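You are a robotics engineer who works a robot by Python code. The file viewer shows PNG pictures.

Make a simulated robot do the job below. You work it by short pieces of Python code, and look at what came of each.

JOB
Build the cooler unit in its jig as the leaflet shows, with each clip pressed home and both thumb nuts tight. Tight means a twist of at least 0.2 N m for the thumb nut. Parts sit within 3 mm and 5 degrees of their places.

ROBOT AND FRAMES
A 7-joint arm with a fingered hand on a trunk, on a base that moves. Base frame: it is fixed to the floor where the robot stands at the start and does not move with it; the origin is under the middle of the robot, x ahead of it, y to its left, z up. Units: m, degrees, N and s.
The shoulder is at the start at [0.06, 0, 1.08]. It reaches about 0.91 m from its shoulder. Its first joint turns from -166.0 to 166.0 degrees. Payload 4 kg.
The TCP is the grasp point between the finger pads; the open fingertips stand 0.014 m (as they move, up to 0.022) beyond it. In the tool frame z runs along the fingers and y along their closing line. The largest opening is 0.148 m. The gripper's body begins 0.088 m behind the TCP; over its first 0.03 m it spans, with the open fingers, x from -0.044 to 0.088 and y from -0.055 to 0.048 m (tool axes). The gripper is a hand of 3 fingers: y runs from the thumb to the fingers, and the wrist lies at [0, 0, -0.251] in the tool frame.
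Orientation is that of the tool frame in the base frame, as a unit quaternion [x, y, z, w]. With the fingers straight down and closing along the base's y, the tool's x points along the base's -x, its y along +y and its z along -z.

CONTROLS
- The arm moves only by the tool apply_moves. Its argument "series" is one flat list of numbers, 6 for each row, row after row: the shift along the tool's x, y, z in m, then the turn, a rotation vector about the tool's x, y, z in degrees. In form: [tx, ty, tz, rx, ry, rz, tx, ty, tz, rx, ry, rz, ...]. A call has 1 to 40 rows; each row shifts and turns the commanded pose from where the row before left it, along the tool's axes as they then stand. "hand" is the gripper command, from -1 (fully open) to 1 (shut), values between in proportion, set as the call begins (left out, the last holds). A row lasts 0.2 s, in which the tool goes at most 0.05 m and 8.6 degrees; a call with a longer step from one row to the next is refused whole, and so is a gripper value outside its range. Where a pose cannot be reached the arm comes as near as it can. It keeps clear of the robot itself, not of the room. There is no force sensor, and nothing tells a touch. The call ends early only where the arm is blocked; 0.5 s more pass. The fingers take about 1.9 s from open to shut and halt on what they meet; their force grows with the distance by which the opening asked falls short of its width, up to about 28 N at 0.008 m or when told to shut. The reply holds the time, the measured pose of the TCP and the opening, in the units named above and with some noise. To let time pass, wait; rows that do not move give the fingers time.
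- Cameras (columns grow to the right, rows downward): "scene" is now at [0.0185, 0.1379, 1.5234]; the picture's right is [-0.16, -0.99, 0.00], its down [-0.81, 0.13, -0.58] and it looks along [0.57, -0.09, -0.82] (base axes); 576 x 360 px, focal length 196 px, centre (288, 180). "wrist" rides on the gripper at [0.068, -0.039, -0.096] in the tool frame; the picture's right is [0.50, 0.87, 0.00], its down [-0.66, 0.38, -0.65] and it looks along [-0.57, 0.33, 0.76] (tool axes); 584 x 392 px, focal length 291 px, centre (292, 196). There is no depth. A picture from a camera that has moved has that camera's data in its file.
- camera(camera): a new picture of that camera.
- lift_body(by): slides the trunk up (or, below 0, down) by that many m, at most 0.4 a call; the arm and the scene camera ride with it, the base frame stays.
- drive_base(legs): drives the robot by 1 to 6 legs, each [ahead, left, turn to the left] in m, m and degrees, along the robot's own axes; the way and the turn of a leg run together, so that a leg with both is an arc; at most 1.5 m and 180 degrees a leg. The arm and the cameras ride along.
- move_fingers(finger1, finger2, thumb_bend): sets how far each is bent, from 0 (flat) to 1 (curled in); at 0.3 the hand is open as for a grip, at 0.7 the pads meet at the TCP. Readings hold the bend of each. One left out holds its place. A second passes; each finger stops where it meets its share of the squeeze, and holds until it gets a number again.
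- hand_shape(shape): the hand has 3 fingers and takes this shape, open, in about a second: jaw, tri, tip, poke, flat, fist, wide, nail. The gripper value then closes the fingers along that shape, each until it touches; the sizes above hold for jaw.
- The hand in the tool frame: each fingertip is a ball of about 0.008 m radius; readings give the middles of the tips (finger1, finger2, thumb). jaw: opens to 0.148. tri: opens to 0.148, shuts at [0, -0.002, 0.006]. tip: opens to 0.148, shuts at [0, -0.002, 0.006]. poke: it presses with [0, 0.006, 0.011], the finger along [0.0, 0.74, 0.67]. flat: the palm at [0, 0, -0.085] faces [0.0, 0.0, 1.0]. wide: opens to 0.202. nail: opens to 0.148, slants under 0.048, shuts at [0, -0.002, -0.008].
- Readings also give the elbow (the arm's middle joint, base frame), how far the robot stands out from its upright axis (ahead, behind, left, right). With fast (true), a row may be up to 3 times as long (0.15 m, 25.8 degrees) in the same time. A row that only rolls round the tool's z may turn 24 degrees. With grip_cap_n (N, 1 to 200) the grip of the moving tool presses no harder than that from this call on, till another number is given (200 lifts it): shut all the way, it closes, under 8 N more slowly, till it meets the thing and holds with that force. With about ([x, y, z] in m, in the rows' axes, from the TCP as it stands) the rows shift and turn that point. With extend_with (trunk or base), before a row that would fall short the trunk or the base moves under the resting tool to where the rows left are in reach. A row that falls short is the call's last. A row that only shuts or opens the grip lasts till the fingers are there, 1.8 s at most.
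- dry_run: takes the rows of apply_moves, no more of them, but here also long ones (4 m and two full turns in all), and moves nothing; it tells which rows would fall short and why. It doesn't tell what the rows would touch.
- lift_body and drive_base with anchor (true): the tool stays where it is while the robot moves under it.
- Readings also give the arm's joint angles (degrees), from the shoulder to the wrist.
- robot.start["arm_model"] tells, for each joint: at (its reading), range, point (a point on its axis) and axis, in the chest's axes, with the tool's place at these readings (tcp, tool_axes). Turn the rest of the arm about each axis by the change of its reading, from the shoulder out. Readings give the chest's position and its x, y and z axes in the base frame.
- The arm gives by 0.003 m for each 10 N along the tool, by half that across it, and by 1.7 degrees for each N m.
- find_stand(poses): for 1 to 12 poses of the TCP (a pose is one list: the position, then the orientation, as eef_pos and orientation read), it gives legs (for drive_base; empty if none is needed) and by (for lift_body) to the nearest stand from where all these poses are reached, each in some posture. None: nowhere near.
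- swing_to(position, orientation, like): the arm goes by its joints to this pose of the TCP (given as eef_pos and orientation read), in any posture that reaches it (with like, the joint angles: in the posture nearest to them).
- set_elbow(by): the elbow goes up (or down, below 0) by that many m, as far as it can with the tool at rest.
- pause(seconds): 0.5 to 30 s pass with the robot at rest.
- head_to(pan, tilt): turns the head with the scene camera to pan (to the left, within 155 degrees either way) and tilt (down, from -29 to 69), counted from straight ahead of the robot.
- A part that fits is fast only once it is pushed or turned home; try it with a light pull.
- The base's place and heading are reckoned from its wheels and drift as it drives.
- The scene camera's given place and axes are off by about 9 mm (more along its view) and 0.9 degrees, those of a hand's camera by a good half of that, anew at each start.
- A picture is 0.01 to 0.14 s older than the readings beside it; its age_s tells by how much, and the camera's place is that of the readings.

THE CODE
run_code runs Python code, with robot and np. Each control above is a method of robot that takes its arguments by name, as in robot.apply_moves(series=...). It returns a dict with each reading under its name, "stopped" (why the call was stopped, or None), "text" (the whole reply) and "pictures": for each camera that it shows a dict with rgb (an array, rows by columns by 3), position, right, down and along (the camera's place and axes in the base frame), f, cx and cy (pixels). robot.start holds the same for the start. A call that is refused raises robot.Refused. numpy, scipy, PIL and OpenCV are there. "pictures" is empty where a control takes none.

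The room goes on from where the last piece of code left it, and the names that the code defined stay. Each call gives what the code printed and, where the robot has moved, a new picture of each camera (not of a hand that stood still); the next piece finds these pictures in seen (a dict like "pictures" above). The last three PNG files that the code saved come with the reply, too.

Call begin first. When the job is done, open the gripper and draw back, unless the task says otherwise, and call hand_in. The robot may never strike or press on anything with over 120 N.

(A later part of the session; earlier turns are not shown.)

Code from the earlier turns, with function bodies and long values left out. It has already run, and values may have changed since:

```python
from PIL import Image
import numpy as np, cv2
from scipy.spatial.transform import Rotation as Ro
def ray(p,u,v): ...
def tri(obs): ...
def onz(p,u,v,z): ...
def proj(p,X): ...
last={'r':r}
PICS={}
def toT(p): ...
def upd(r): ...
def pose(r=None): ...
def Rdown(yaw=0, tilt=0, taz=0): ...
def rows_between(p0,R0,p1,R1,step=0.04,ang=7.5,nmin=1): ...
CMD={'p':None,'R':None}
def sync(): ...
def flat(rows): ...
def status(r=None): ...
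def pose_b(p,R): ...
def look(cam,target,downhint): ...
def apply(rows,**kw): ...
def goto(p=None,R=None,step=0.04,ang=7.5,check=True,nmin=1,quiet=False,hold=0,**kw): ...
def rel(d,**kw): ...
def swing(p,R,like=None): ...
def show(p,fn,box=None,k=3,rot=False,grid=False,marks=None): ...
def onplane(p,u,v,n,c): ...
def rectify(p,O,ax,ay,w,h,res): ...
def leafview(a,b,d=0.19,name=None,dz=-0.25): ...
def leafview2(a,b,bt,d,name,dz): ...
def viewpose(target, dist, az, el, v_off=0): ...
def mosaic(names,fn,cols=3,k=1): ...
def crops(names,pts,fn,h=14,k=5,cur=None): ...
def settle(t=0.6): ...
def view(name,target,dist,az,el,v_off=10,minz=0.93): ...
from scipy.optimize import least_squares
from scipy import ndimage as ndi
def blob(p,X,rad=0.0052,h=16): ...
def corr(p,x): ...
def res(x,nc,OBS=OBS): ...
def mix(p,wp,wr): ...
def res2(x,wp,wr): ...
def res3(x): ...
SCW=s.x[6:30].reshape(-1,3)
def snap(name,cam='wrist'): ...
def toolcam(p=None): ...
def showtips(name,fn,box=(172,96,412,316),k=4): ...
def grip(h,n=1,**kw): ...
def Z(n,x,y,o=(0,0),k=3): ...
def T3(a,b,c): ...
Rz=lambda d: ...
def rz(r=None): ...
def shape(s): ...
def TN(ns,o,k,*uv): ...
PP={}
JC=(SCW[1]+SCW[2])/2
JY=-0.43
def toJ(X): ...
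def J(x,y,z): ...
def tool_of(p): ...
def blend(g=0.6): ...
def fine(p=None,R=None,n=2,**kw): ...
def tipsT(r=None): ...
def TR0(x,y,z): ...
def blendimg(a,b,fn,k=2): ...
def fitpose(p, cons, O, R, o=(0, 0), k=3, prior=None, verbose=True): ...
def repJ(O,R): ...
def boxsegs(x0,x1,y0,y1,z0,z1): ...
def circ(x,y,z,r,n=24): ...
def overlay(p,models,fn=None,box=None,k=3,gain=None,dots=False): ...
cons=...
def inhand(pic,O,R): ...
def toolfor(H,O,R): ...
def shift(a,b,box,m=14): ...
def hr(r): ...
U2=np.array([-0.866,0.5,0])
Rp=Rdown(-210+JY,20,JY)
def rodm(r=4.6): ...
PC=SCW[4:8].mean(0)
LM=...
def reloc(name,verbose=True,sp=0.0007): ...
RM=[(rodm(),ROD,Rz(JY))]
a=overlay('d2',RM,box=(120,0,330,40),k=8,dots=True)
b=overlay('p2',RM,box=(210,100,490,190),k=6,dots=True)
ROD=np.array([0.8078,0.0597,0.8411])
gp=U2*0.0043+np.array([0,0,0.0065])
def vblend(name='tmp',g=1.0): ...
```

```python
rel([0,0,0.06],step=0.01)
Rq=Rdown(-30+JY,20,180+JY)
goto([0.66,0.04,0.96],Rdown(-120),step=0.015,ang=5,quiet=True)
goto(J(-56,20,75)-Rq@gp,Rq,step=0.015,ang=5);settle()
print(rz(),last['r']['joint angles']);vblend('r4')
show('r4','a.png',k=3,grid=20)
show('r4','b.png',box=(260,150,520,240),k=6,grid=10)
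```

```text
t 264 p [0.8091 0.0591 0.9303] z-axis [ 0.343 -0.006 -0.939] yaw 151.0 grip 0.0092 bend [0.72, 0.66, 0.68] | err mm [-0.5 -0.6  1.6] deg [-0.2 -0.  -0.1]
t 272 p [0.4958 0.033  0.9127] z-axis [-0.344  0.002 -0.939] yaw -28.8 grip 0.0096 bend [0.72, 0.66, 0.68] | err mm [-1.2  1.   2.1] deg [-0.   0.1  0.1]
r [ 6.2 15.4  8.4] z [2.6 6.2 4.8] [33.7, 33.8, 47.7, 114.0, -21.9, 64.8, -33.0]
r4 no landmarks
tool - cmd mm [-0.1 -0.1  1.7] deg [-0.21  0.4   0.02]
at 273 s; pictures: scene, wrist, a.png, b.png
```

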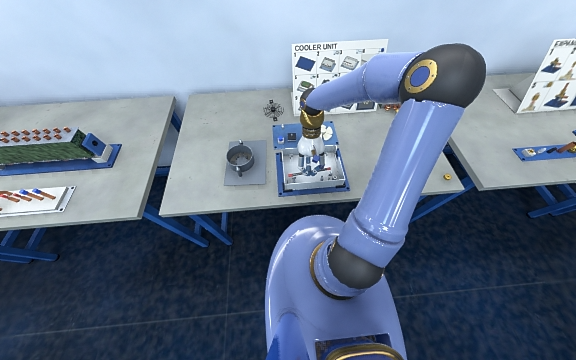

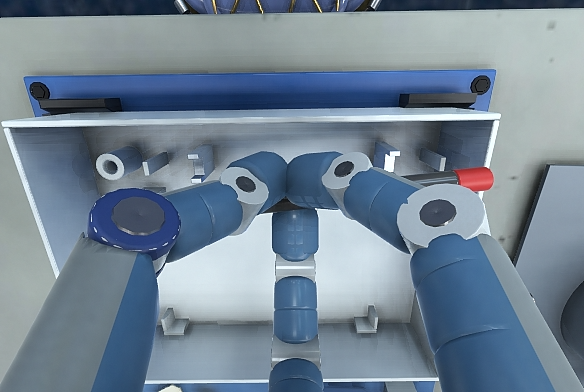

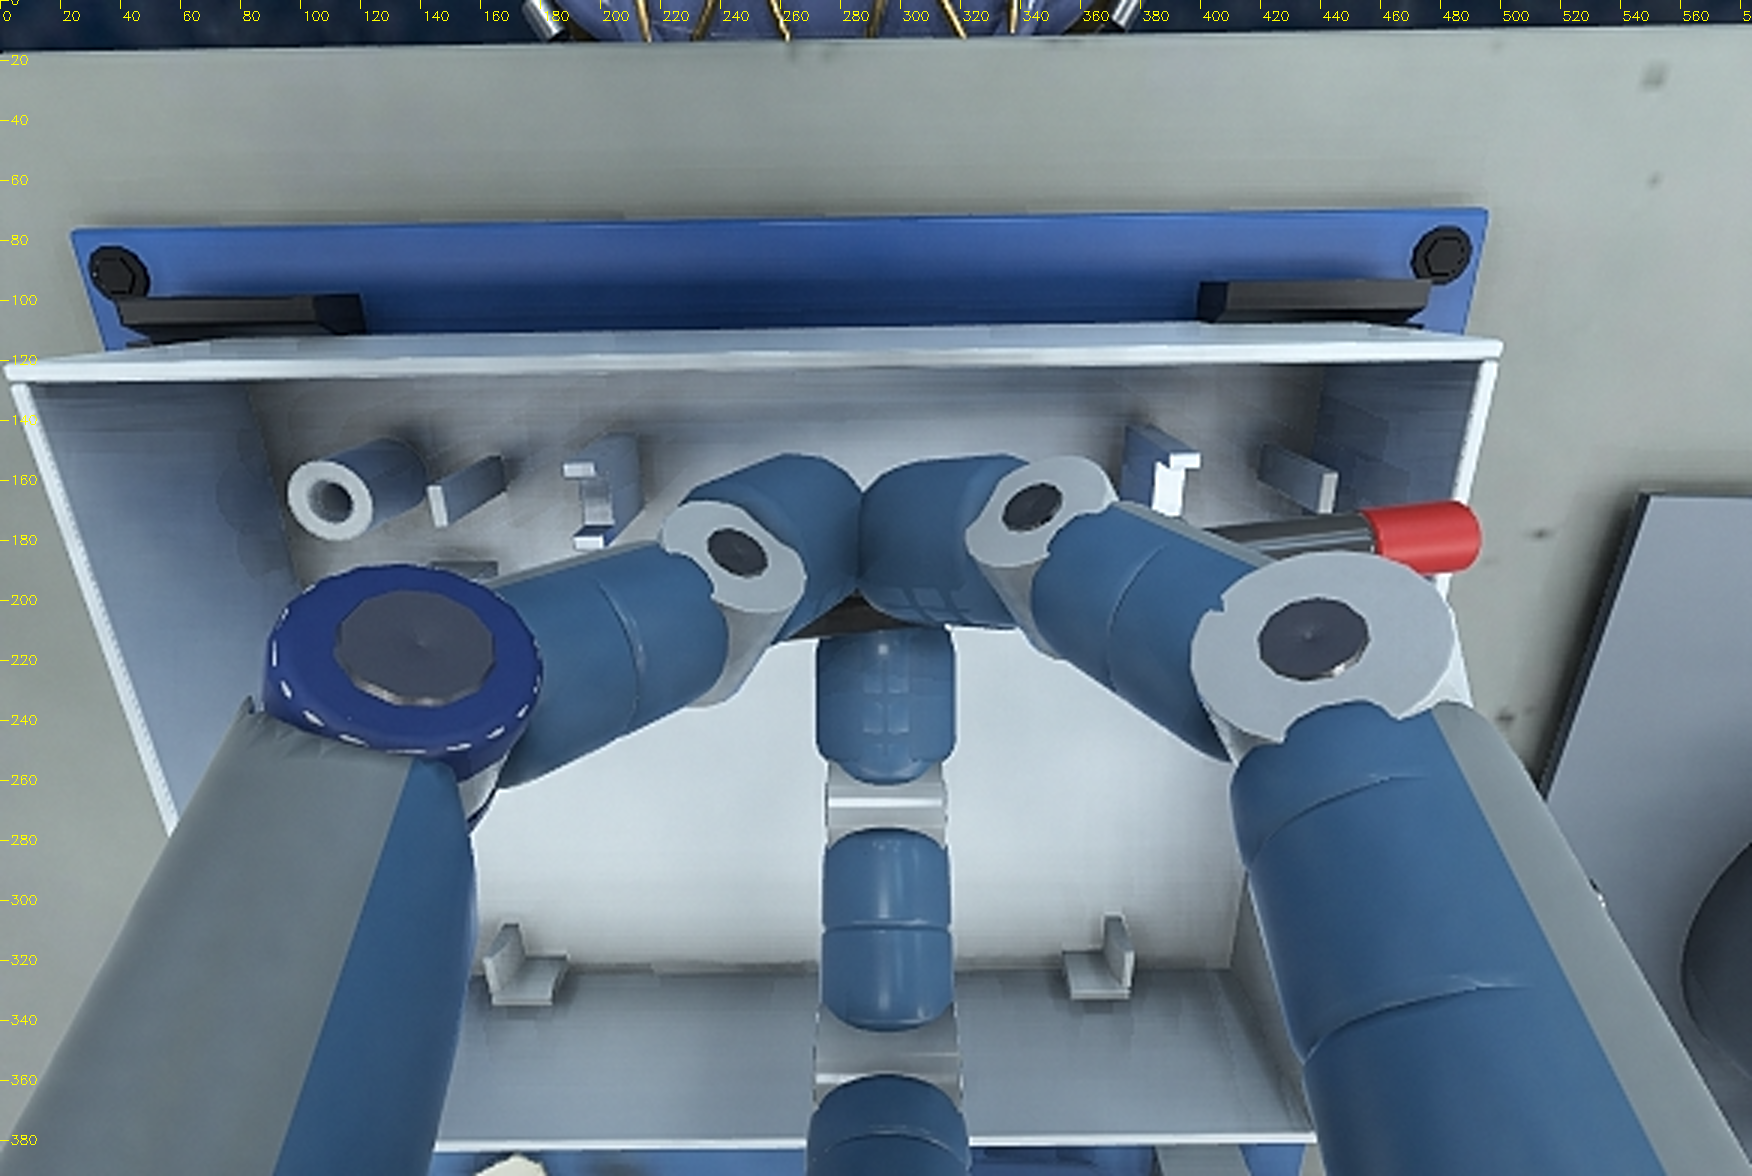

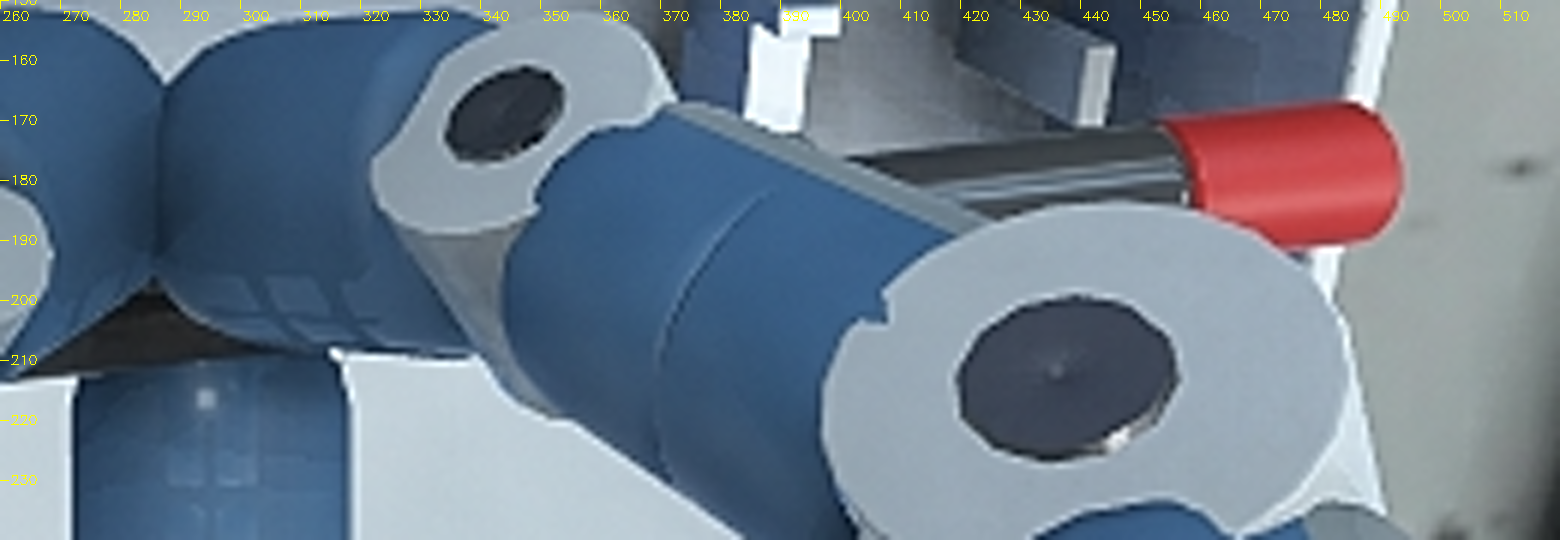

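```python
def dline(p,uv,C,d):
    o,r_=ray(p,*uv);n=np.cross(r_,d);n/=np.linalg.norm(n);return (C-o)@n
def dcirc(p,uv,C,d):
    o,r_=ray(p,*uv);X=o+r_*((C-o)@d)/(r_@d);return np.linalg.norm(X-C)
def edge(p,uv,dirn,h=3):
    # sub-pixel edge near uv along dirn
    if isinstance(p,str): p=PICS[p]
    dirn=np.array(dirn,float);dirn/=np.linalg.norm(dirn);t=np.arange(-h,h+.01,0.1);im=p['rgb'].astype(float)
    tang=np.array([-dirn[1],dirn[0]]);v=0
    for s_ in (-1,0,1):
        P=np.array(uv)+t[:,None]*dirn+s_*tang-0.5
        v=v+np.stack([ndi.map_coordinates(im[...,c],[P[:,1],P[:,0]],order=1) for c in range(3)],1)
    g=np.linalg.norm(np.gradient(ndi.gaussian_filter1d(v,5,axis=0,mode='nearest'),axis=0),axis=1)
    return np.array(uv)+t[g.argmax()]*dirn
d=Rz(JY)@np.array([0,1.,0])
p=PICS['p2']
for a,b in [((235,116.5),(233,132.5)),((470,156.5),(468,171.5)),((340,133.5),(338,148)),((400,144),(398,158))]:
    print([round(dline(p,edge(p,x,(0,1)),ROD,d)*1000,2) for x in(a,b)])
p=PICS['r4'];t,Q=tool_of(p)
E=[edge(p,x,(0,1)) for x in [(266,212.7),(285,211),(408,175.3),(448,171.3),(460,169.2),(482,166.8),(477,191.5),(484,190.7)]];Ee=edge(p,(493.8,179),(1,0));print(E,Ee)
def fitrod(rb,rc):
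    def f(x):
        C=J(*x[:3]);d=Rz(JY)@np.array([x[3],1,x[4]]);d/=np.linalg.norm(d)
        out=[(abs(dline(p,e,C,d))*1000-r_)/0.12 for e,r_ in zip(E,[rb]*4+[rc]*4)]
        out.append((dcirc(p,Ee,C+d*0.080,d)*1000-rc)/0.2)
        c=Q.T@(C-t)*1000;out+=[(c[2]-6.5)/1.5,(c@np.array([0.5,0.866,0]))/0.8]
        return out
    s=least_squares(f,[-56,20,75,0,0]);print(rb,rc,s.x[:3].round(1),np.degrees(s.x[3:]).round(1),'tool',(Q.T@(J(*s.x[:3])-t)*1000).round(1),s.fun.round(1));return s.x
for rb,rc in[(4.5,5),(4.7,5),(4.8,5.1),(5,5.2)]: fitrod(rb,rc)
```

```text
[np.float64(-4.93), np.float64(4.74)]
[np.float64(-4.72), np.float64(4.68)]
[np.float64(-4.39), np.float64(2.26)]
[np.float64(-4.14), np.float64(4.53)]
[array([266. , 213.1]), array([285. , 211.1]), array([408. , 175.2]), array([448. , 172.1]), array([460. , 169.2]), array([482. , 167.1]), array([477. , 193.9]), array([484. , 190.9])] [493.8 179. ]
4.5 5 [-55.4  18.5  78.1] [-4.9 -1.7] tool [-4.6  1.1  4.9] [ 0.4  0.3  2.7 -0.8  0.6  0.   4.7 -2.9 -0.3 -1.1 -1.7]
4.7 5 [-55.   18.8  76.6] [-5.1 -0.9] tool [-5.3  1.8  6.2] [ 0.2 -0.1  1.4 -2.   1.2  0.7  4.4 -3.3 -0.2 -0.2 -1.3]
4.8 5.1 [-55.   19.6  76.2] [-4.8 -1.6] tool [-5.   2.6  6.5] [ 0.1 -0.3  0.8 -2.3  0.9  0.5  3.9 -3.9 -0.1  0.  -0.3]
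5 5.2 [-54.7  20.5  75. ] [-4.7 -1.7] tool [-5.1  3.7  7.6] [-0.1 -0.6 -0.4 -3.3  0.9  0.7  3.3 -4.7  0.1  0.7  0.8]
at 273 s; pictures: none, as the robot has not moved
```

```python
E=[E[i] for i in (0,1,2,3,4,5,7)]
def fitrod(p,E,rs,Ee,x0,rc=4.9):
    t,Q=tool_of(p)
    def f(x):
        C=J(*x[:3]);d=Rz(JY)@np.array([x[3],1,x[4]]);d/=np.linalg.norm(d)
        out=[(abs(dline(p,e,C,d))*1000-r_)/0.15 for e,r_ in zip(E,rs)]
        out.append((dcirc(p,Ee,C+d*0.080,d)*1000-rc)/0.2)
        c=Q.T@(C-t)*1000;out+=[(c[2]-6)/1.5,(c@np.array([0.5,0.866,0]))/0.8]
        return out
    s=least_squares(f,x0);print(s.x[:3].round(1),np.degrees(s.x[3:]).round(1),'tool',(Q.T@(J(*s.x[:3])-t)*1000).round(1),s.fun.round(1));x=s.x
    d=Rz(JY)@np.array([x[3],1,x[4]]);d/=np.linalg.norm(d);ex=np.cross(d,[0,0,1.]);ex/=np.linalg.norm(ex)
    return J(*x[:3]),np.stack([ex,d,np.cross(ex,d)],1)
O,R=fitrod(PICS['r4'],E,[4.5]*4+[4.9]*3,Ee,[-56,20,75,0,0]);H=inhand('r4',O,R)
CMD['p']=CMD['p']+np.array([-0.0003,0.0002,0.001])
goto(*toolfor(H,J(-56,20,60),Rz(JY)),step=0.01,ang=3)
goto(*toolfor(H,J(-56,20,42),Rz(JY)),step=0.005);settle();vblend('r5')
TRAYM2=boxsegs(-85,85,-115,115,51,51)+circ(-56,-86,25,8)+boxsegs(-64.5,-47.5,-38,-32,33,33)+boxsegs(-64.5,-47.5,72,78,33,33)+boxsegs(-60,-52,101.5,104,30,30)+boxsegs(-60,-52,-64,-61.5,30,30)
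t,Q=tool_of('r5')
overlay('r5',[(TRAYM2,JC,Rz(JY)),(rodm(4.5),t+Q@H[0],Q@H[1])],'a.png',dots=True)
```

```text
[-55.4  19.7  77.8] [-4.7 -2.8] tool [-4.1  2.3  5.2] [ 0.2  0.3  1.7 -1.3  0.4 -0.2  0.2 -0.  -0.5 -0.1]
t 274 p [0.4964 0.032  0.8948] z-axis [-0.351  0.072 -0.934] yaw -33.0 grip 0.0096 bend [0.72, 0.66, 0.68] | err mm [ 0.1 -0.   0.2] deg [-0.   0.2  0.3]
t 275 p [0.4961 0.0324 0.876 ] z-axis [-0.353  0.076 -0.932] yaw -33.3 grip 0.0096 bend [0.72, 0.66, 0.68] | err mm [-0.2  0.4 -0.6] deg [ 0.1  0.4 -0.1]
r5 no landmarks
tool - cmd mm [ 0.6 -0.8  0.3] deg [-0.08  0.35 -0.09]
at 276 s; pictures: scene, wrist, a.png
```

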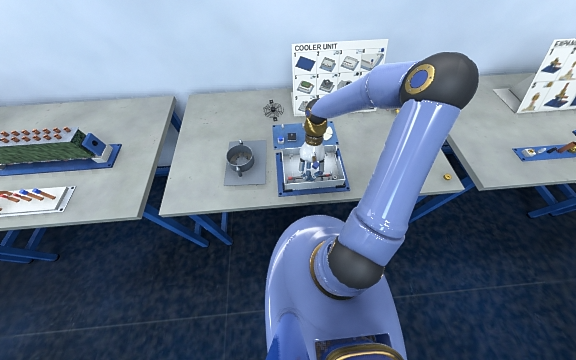

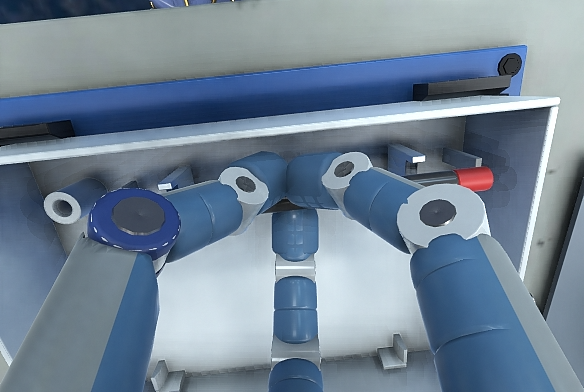

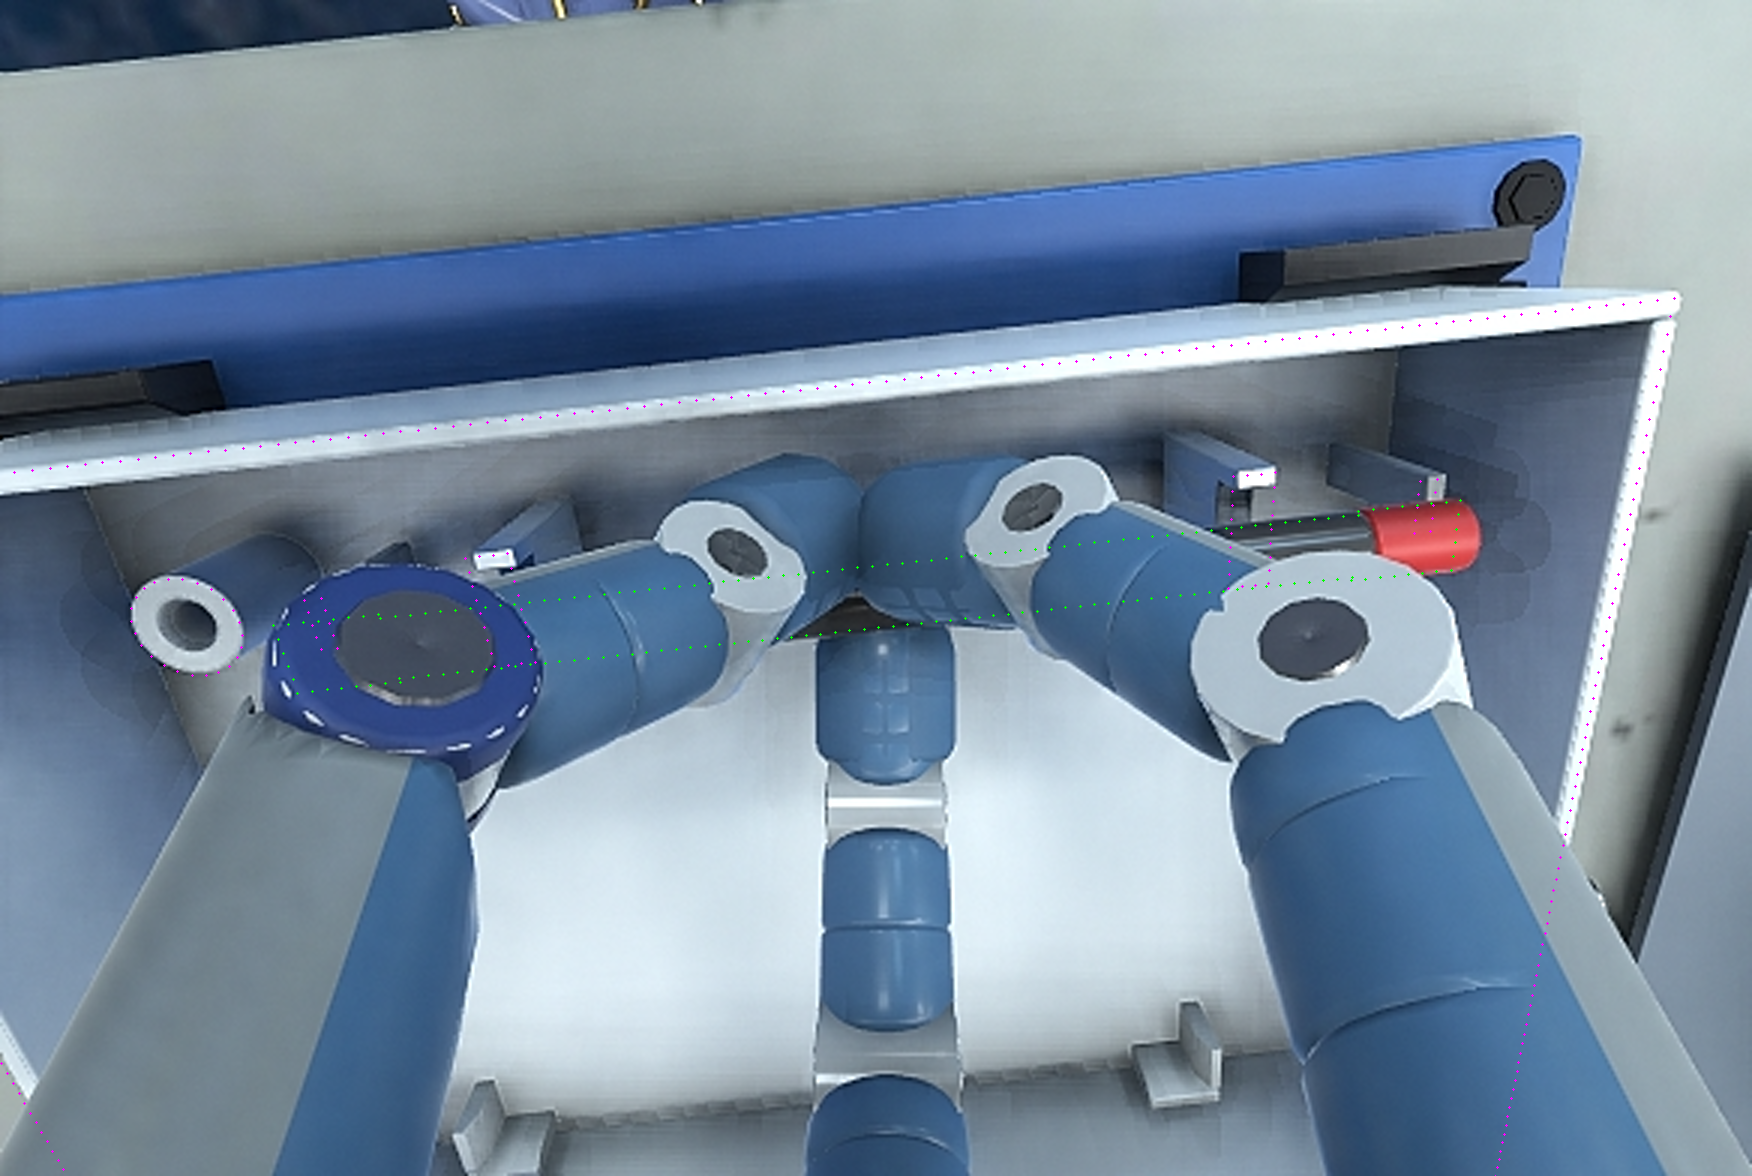

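```python
O3,R3=fitpose('tp3',cons,J(0,0,30),Rz(JY),verbose=False)
for uv in [(160,491),(260,524),(120,519),(225,560)]:
    X=onplane(*Z('tp3',*uv),R3[:,1],(O3+R3@[0,-0.032,0])@R3[:,1]);print((R3.T@(X-O3)*1000).round(1))
snap('ref');ns=[]
for z in (37,34,31,29):
    goto(*toolfor(H,J(-56.3,20,z),Rz(JY)),step=0.003,quiet=True);settle(0.5);snap('n%d'%z);ns.append('n%d'%z);status()
    sh=shift('ref',ns[-1],(456,166,497,186));print(z,sh,rz())
    if np.hypot(*sh[:2])>9: break
Image.fromarray(np.vstack([overlay(n,[],box=(30,130,530,230),k=3) for n in ns])).save('a.png')
```

```text
[-61.7 -32.   25.5]
[-50.7 -32.   24.8]
[-62.2 -32.   31.8]
[-50.8 -32.   32.3]
t 277 p [0.4957 0.0309 0.8719] z-axis [-0.352  0.075 -0.933] yaw -33.4 grip 0.0096 bend [0.72, 0.66, 0.68] | err mm [-0.3 -1.2  0.3] deg [ 0.   0.3 -0.1]
37 [-1.8, 0.2, 0.79] r [ 5.3 15.4  8.4] z [2.8 6.2 4.8]
t 278 p [0.4954 0.0311 0.869 ] z-axis [-0.352  0.074 -0.933] yaw -33.3 grip 0.0095 bend [0.72, 0.66, 0.68] | err mm [-0.6 -1.   0.4] deg [-0.1  0.3 -0.1]
34 [-11.2, -2.8, 0.72] r [ 6.9 15.4  8.4] z [2.2 6.2 4.8]
at 278 s; pictures: scene, wrist, a.png
```

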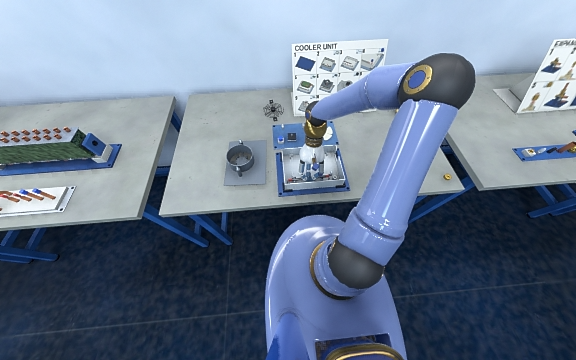

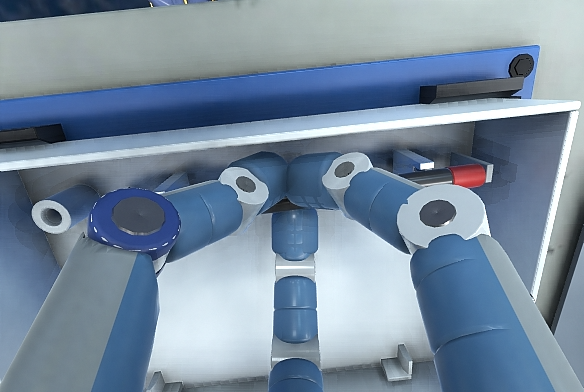

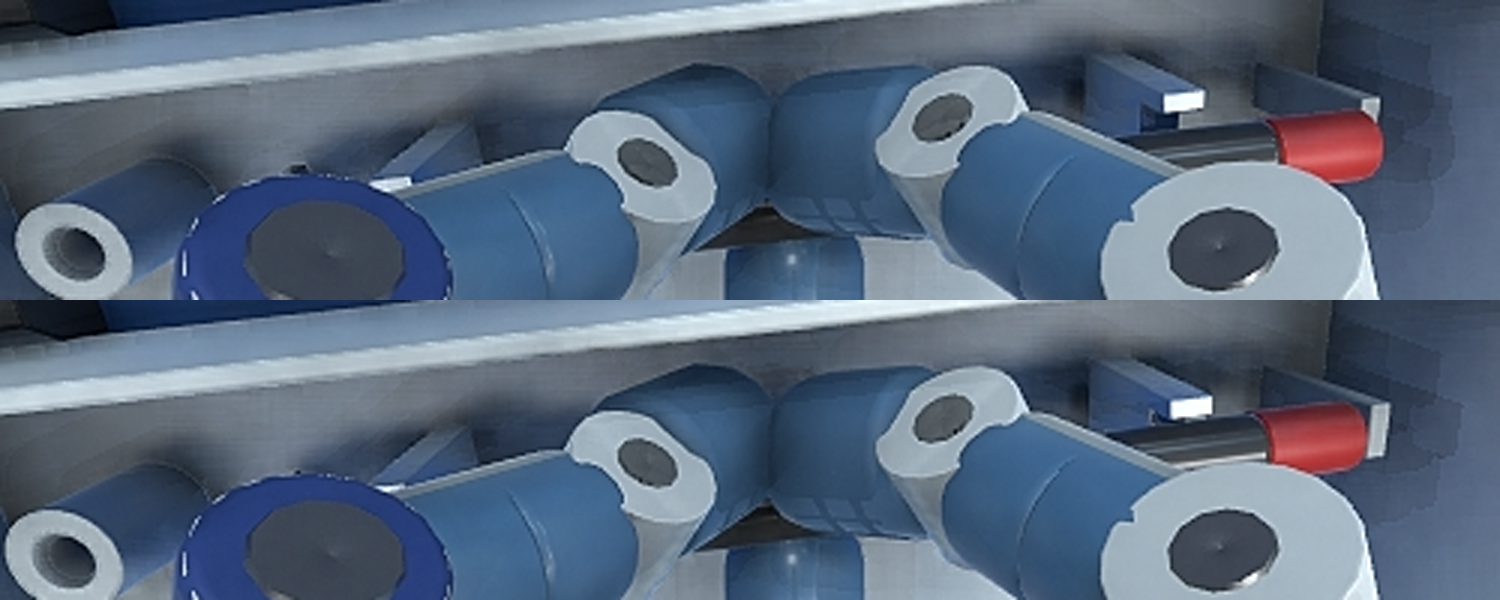

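```python
show('n34','a.png',box=(380,130,540,210),k=10,grid=10)
show('j1','b.png',box=(170,220,400,290),k=7,grid=10)
show('j0','c.png',box=(200,60,280,320),k=4,grid=10)
```

```text
at 278 s; pictures: a.png, b.png, c.png
```

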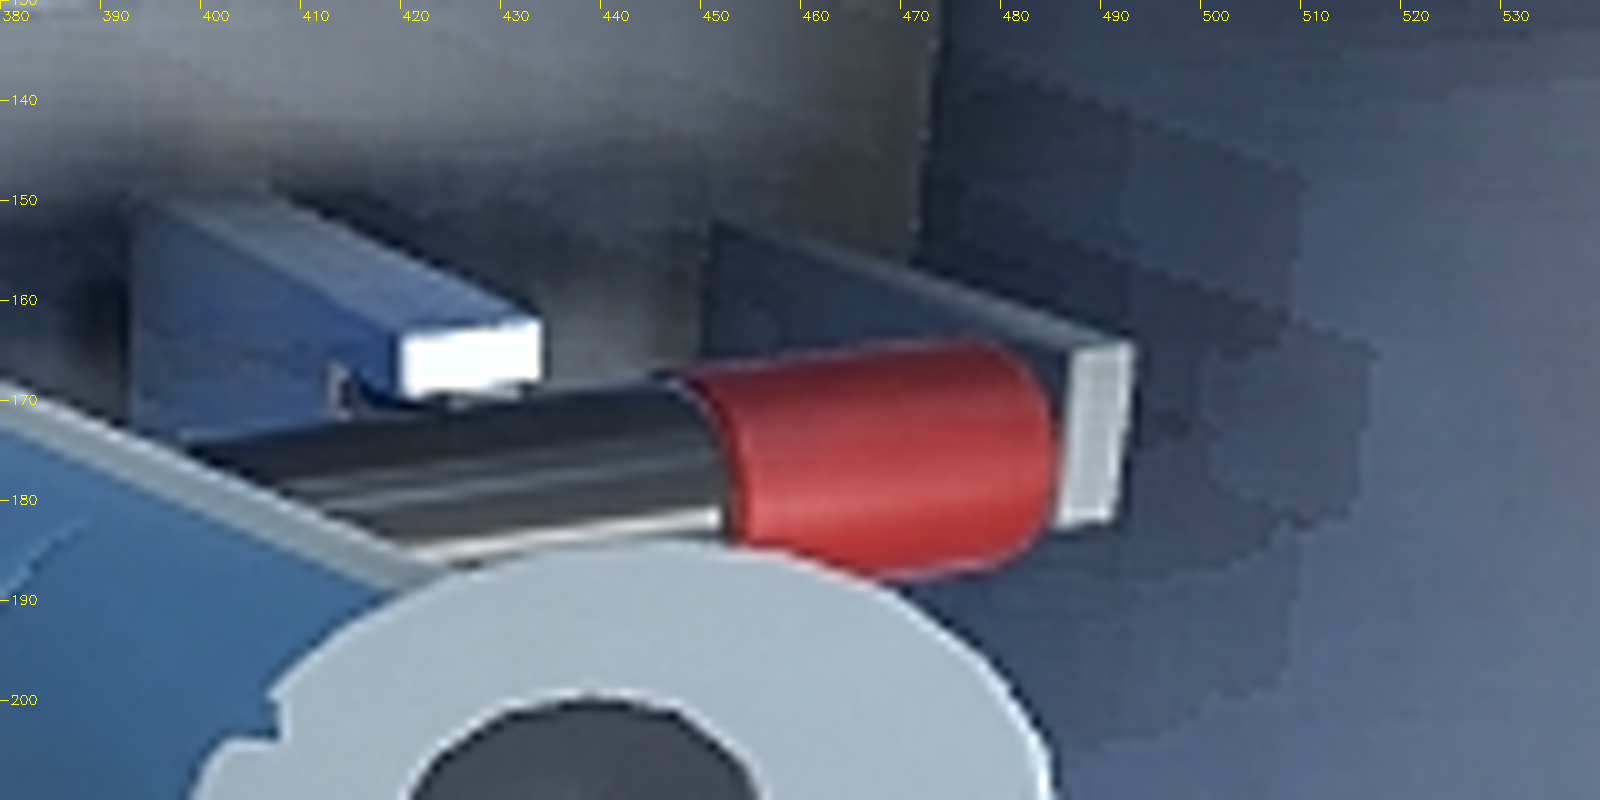

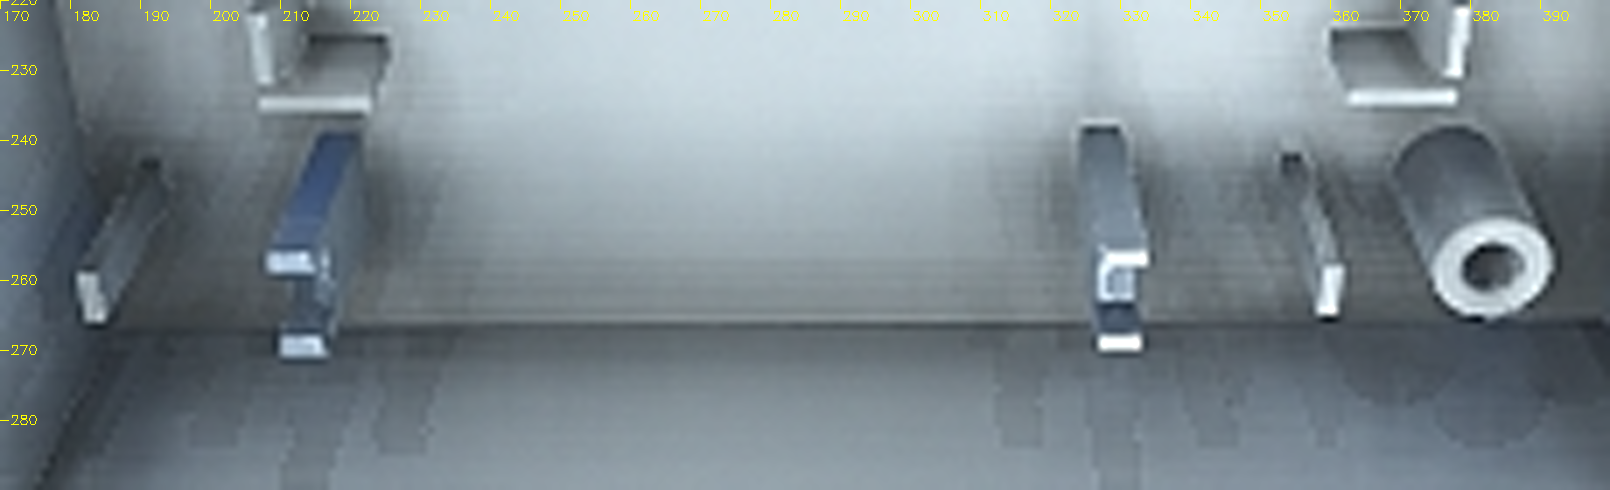

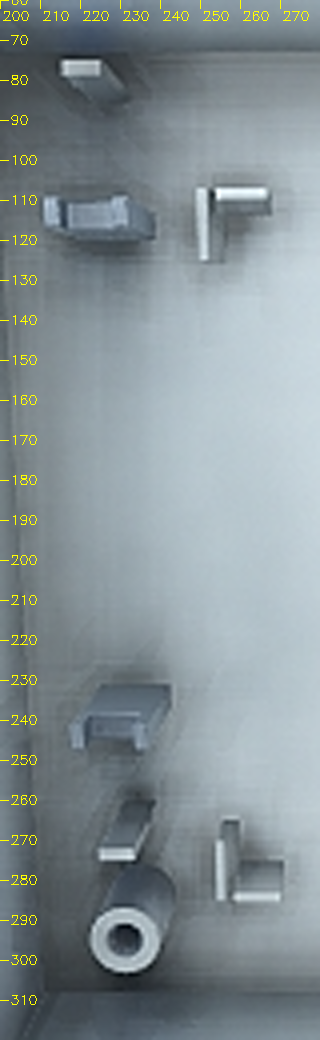

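```python
goto(*toolfor(H,J(-56.3,20.5,35.5),Rz(JY)),step=0.003,quiet=True)
goto(*toolfor(H,J(-56.3,22.3,35.5),Rz(JY)),step=0.003,quiet=True);settle(0.5);snap('m35');ns=['m35']
for z in (33,31):
    goto(*toolfor(H,J(-56.3,22.3,z),Rz(JY)),step=0.003,quiet=True);settle(0.5);snap('m%d'%z);ns.append('m%d'%z);status()
    sh=shift('n34',ns[-1],(452,166,484,184));print(z,sh,rz())
Image.fromarray(np.vstack([overlay(n,[],box=(20,130,530,250),k=3) for n in ns])).save('a.png')
```

```text
t 281 p [0.4957 0.0342 0.8679] z-axis [-0.352  0.074 -0.933] yaw -33.3 grip 0.0096 bend [0.72, 0.66, 0.68] | err mm [-0.3 -0.2  0.3] deg [-0.1  0.3 -0.1]
33 [1.2, 1.0, 0.94] r [ 6.4 14.8 10.4] z [2.6 5.6 5.4]
t 282 p [0.4957 0.0342 0.8674] z-axis [-0.352  0.074 -0.933] yaw -33.5 grip 0.0095 bend [0.72, 0.66, 0.68] | err mm [-0.3 -0.2  1.8] deg [-0.1  0.3 -0.2]
31 [2.0, 1.2, 0.92] r [ 6.4 14.8  8.3] z [2.6 5.6 5.2]
at 282 s; pictures: scene, wrist, a.png
```

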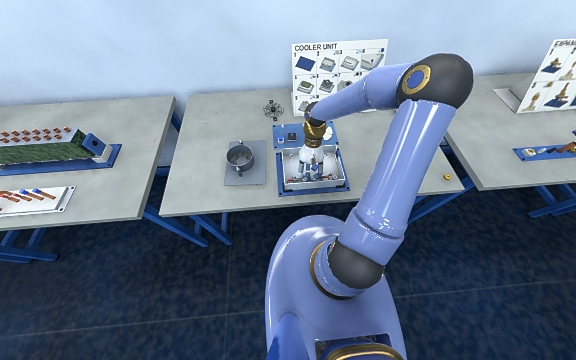

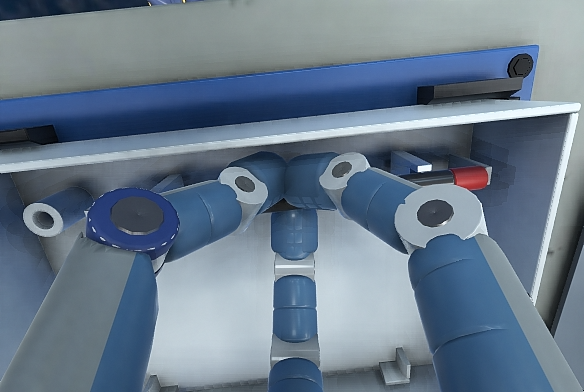

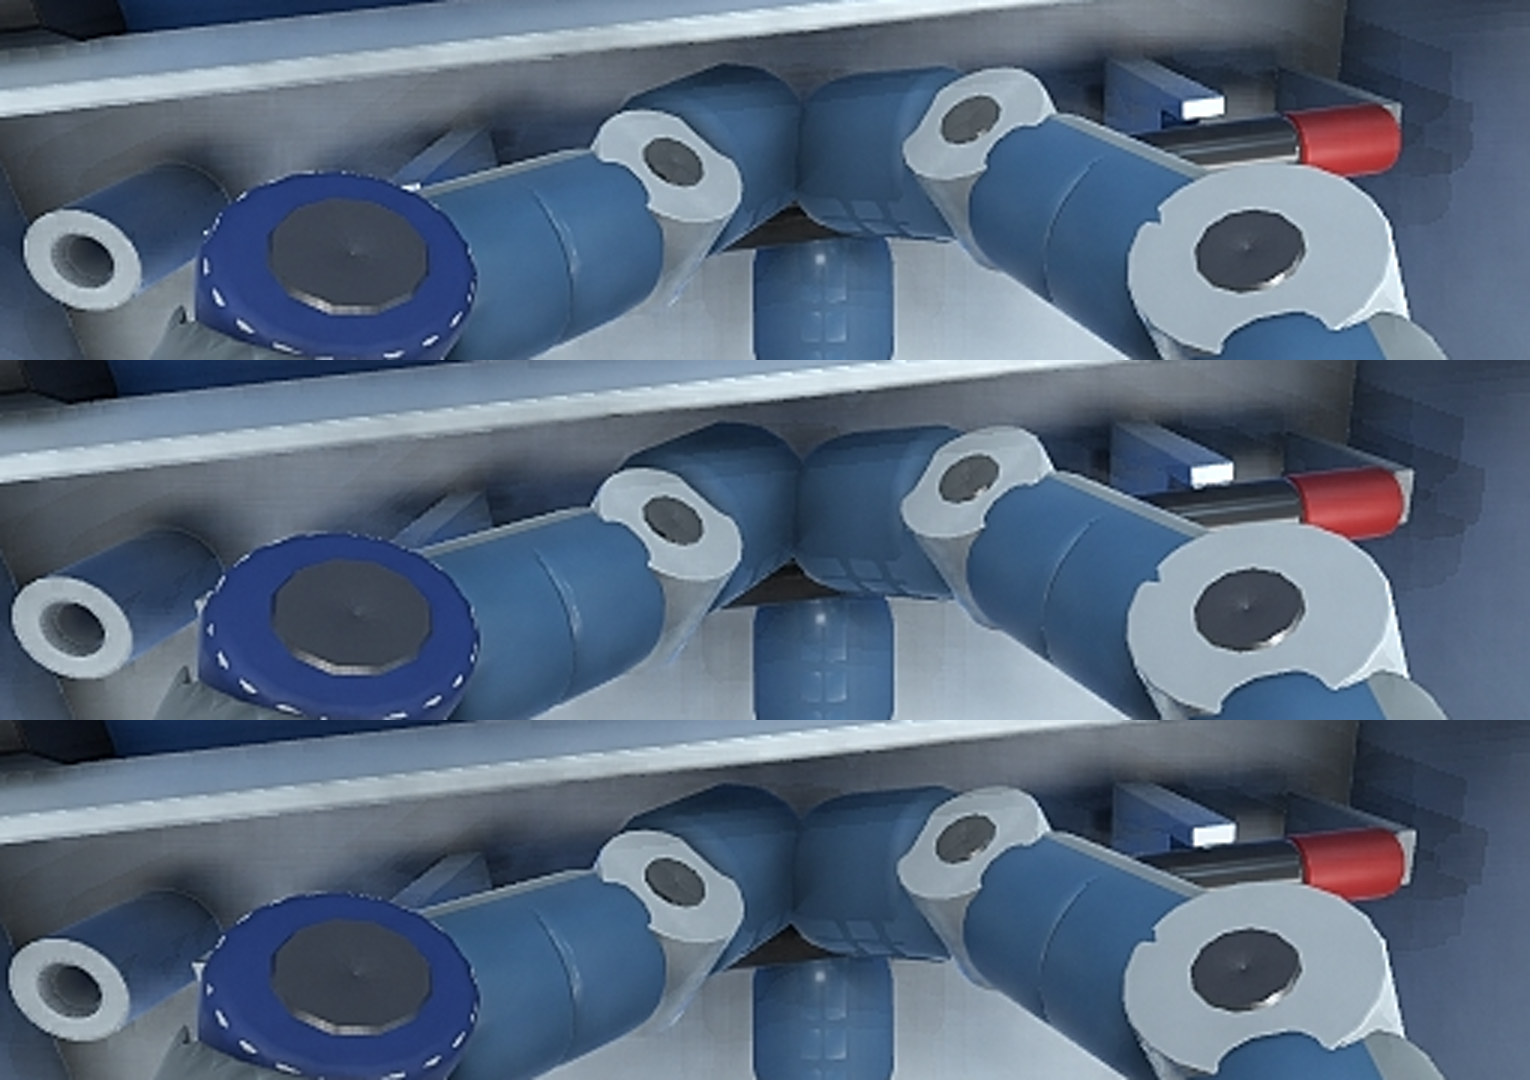

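```python
goto(*toolfor(H,J(-56.3,22.3,32.5),Rz(JY)),step=0.003,quiet=True)
grip(hr(21));settle(0.5);print(rz());snap('m0')
goto(CMD['p']-CMD['R'][:,2]*0.07,step=0.01,quiet=True)
shape('wide')
view('q0',J(-56,20,30),0.19,0,55,v_off=0,minz=0.89);reloc('q0')
view('q1',J(-56,20,30),0.19,-180,50,v_off=0,minz=0.89) if False else None
goto([0.58,0.03,0.99],Rdown(-130),quiet=True)
view('q1',J(-56,20,30),0.20,-180,48,v_off=0,minz=0.888);reloc('q1')
show('q0','a.png',box=(100,120,500,270),k=4,grid=10);show('q1','b.png',box=(100,120,500,270),k=4,grid=10)
```

```text
r [20.6 21.3 21.3] z [5.6 5.5 5.5]
q0 3 landmarks, shift mm [-0.2 -0.8 -0.5] res [-0.1  0.  -0.1 -0.   0.2 -0.2]
q1 no landmarks
at 296 s; pictures: scene, wrist, a.png, b.png
```

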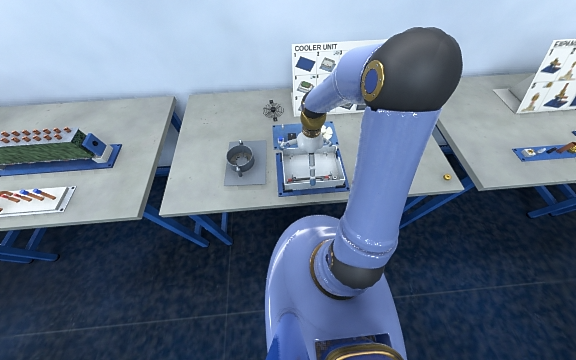

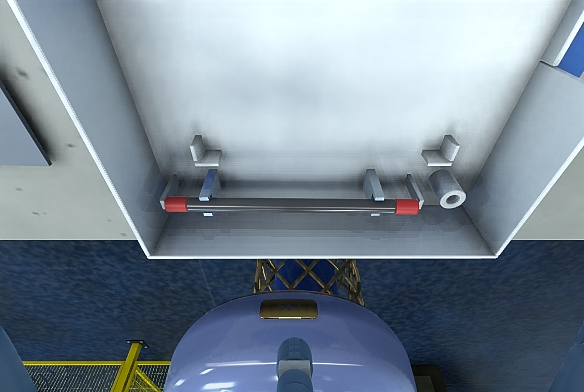

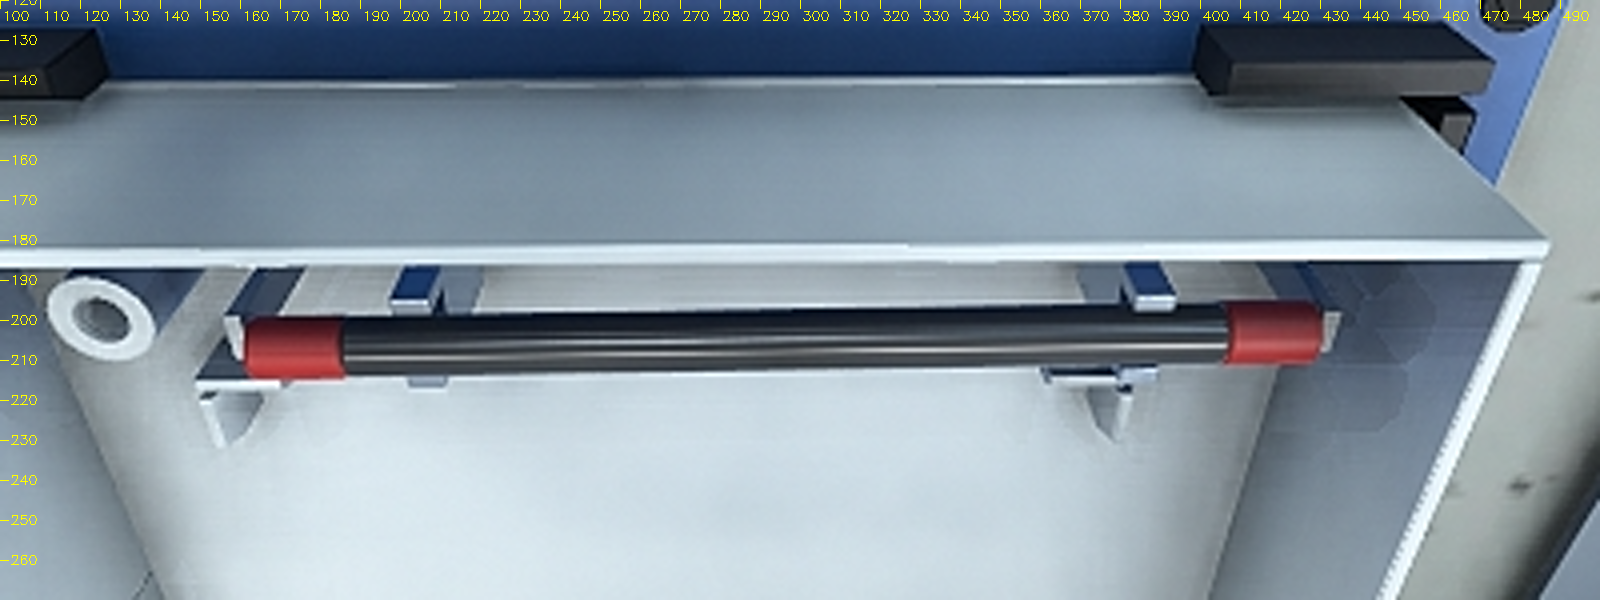

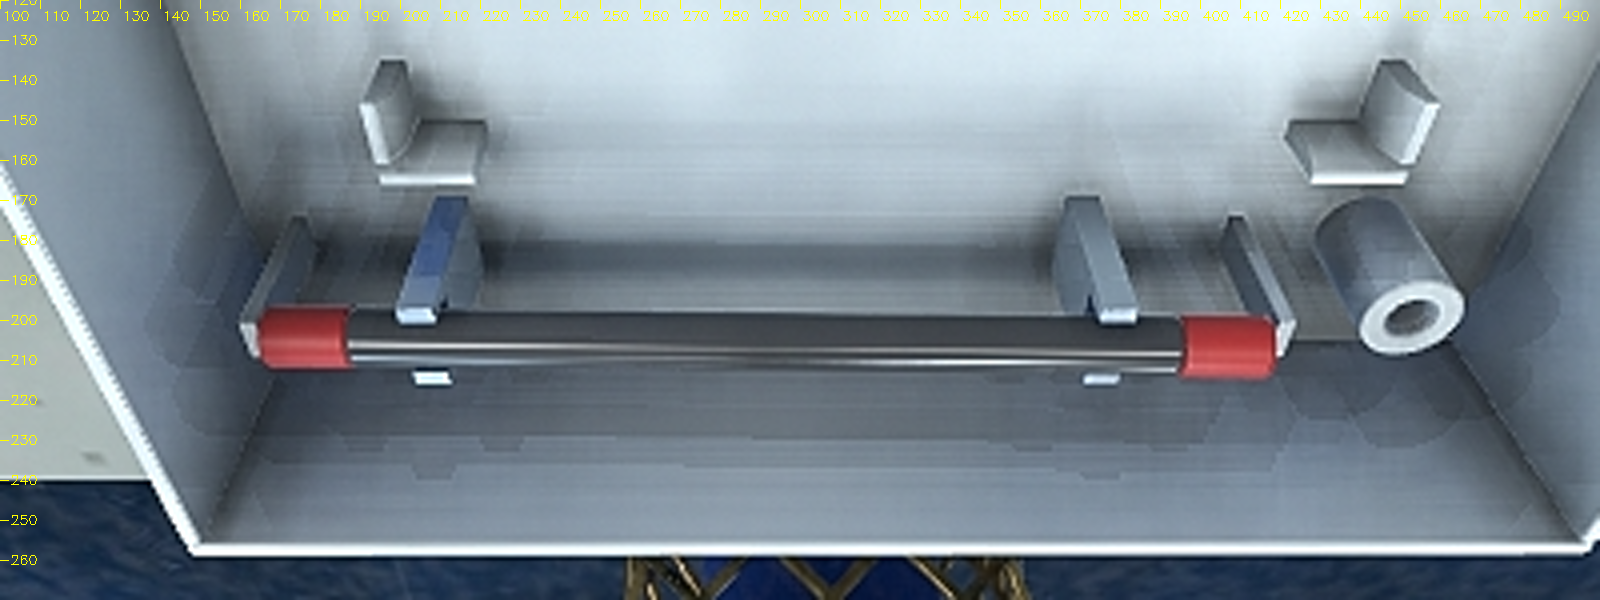

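```python
def t2(a,b,n0='q0',n1='q1',o=(100,120),k=4):
    X,e=tri([Z(n0,*a,o,k),Z(n1,*b,o,k)]);return toJ(X),e
for nm,a,b in [('post',(102,318),(1411,317)),('capR',(295,349),(1228,347)),('capL',(1274,333),(304,338)),('earFrontR',(410,299),(1101,379)),('earFrontL',(1154,303),(432,378)),('earBackR',(428,383),(1118,317)),('earBackL',(1138,374),(416,314))]:
    print(nm,t2(a,b))
```

```text
post (array([-56.2, -85.8,  25.4]), [0.0004, 0.0004])
capR (array([-55.8, -53.2,  33.1]), [0.0005, 0.0005])
capL (array([-56.6,  95. ,  30.7]), [0.0004, 0.0004])
earFrontR (array([-64.1, -34.7,  32. ]), [0.0005, 0.0005])
earFrontL (array([-63.5,  75.1,  32.8]), [0.0002, 0.0002])
earBackR (array([-49.3, -34.2,  33.2]), [0.0005, 0.0005])
earBackL (array([-49.9,  75.2,  32.2]), [0.0003, 0.0003])
at 296 s; pictures: none, as the robot has not moved
```

```python
goto(J(-30,20,110),Rdown(-120),quiet=True);shape('jaw');grip(1,grip_cap_n=200)
Rv=Rdown(-30+JY)
def press(P,R,z0,zs,name='pr',boxes=None):
    goto(J(P[0],P[1],z0),R,step=0.01,quiet=True);settle();snap(name+'0');ns=[name+'0']
    for z in zs:
        r=goto(J(P[0],P[1],z),R,step=0.003,quiet=True,check=False);settle(0.5);p=snap(name+str(z));ns.append(name+str(z))
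        e=(tool_of(p)[0]-J(P[0],P[1],z))*1000
        print(z,'tool z %.1f'%(z+e[2]),'err',e.round(1),rz())
        if r.get('stopped'): break
    return ns
goto(J(-56.3,20,80),Rv,quiet=True)
ns=press((-56.3,20),Rv,54,[50,47,44,41,38,35])
goto(J(-56.3,20,70),step=0.01)
Image.fromarray(np.vstack([overlay(n,[],box=(20,130,560,220),k=2) for n in ns])).save('a.png')
```

```text
50 tool z 51.3 err [-0.4 -0.5  1.3] r [6.3 6.2 3.9] z [5.8 6.1 6.5]
47 tool z 50.8 err [-0.4 -0.7  3.8] r [6.3 6.2 3.8] z [5.8 6.1 4.7]
44 tool z 50.7 err [-1.3 -1.3  6.7] r [6.3 6.2 3.8] z [5.8 6.1 4.7]
41 tool z 49.9 err [-1.5 -0.9  8.9] r [5.7 7.  3.8] z [5.4 5.9 4.7]
38 tool z 49.8 err [-1.4 -0.7 11.8] r [5.7 6.4 3.8] z [5.4 5.8 4.7]
35 tool z 49.0 err [-2.  -0.7 14. ] r [7.1 7.7 3.8] z [4.9 6.2 4.7]
t 318 p [0.4973 0.031  0.8977] z-axis [ 0.001  0.002 -1.   ] yaw -30.4 grip 0.0002 bend [0.71, 0.71, 0.7] | err mm [-1.2 -1.  -0.3] deg [ 0.1 -0.   0.1]
at 318 s; pictures: scene, wrist, a.png
```

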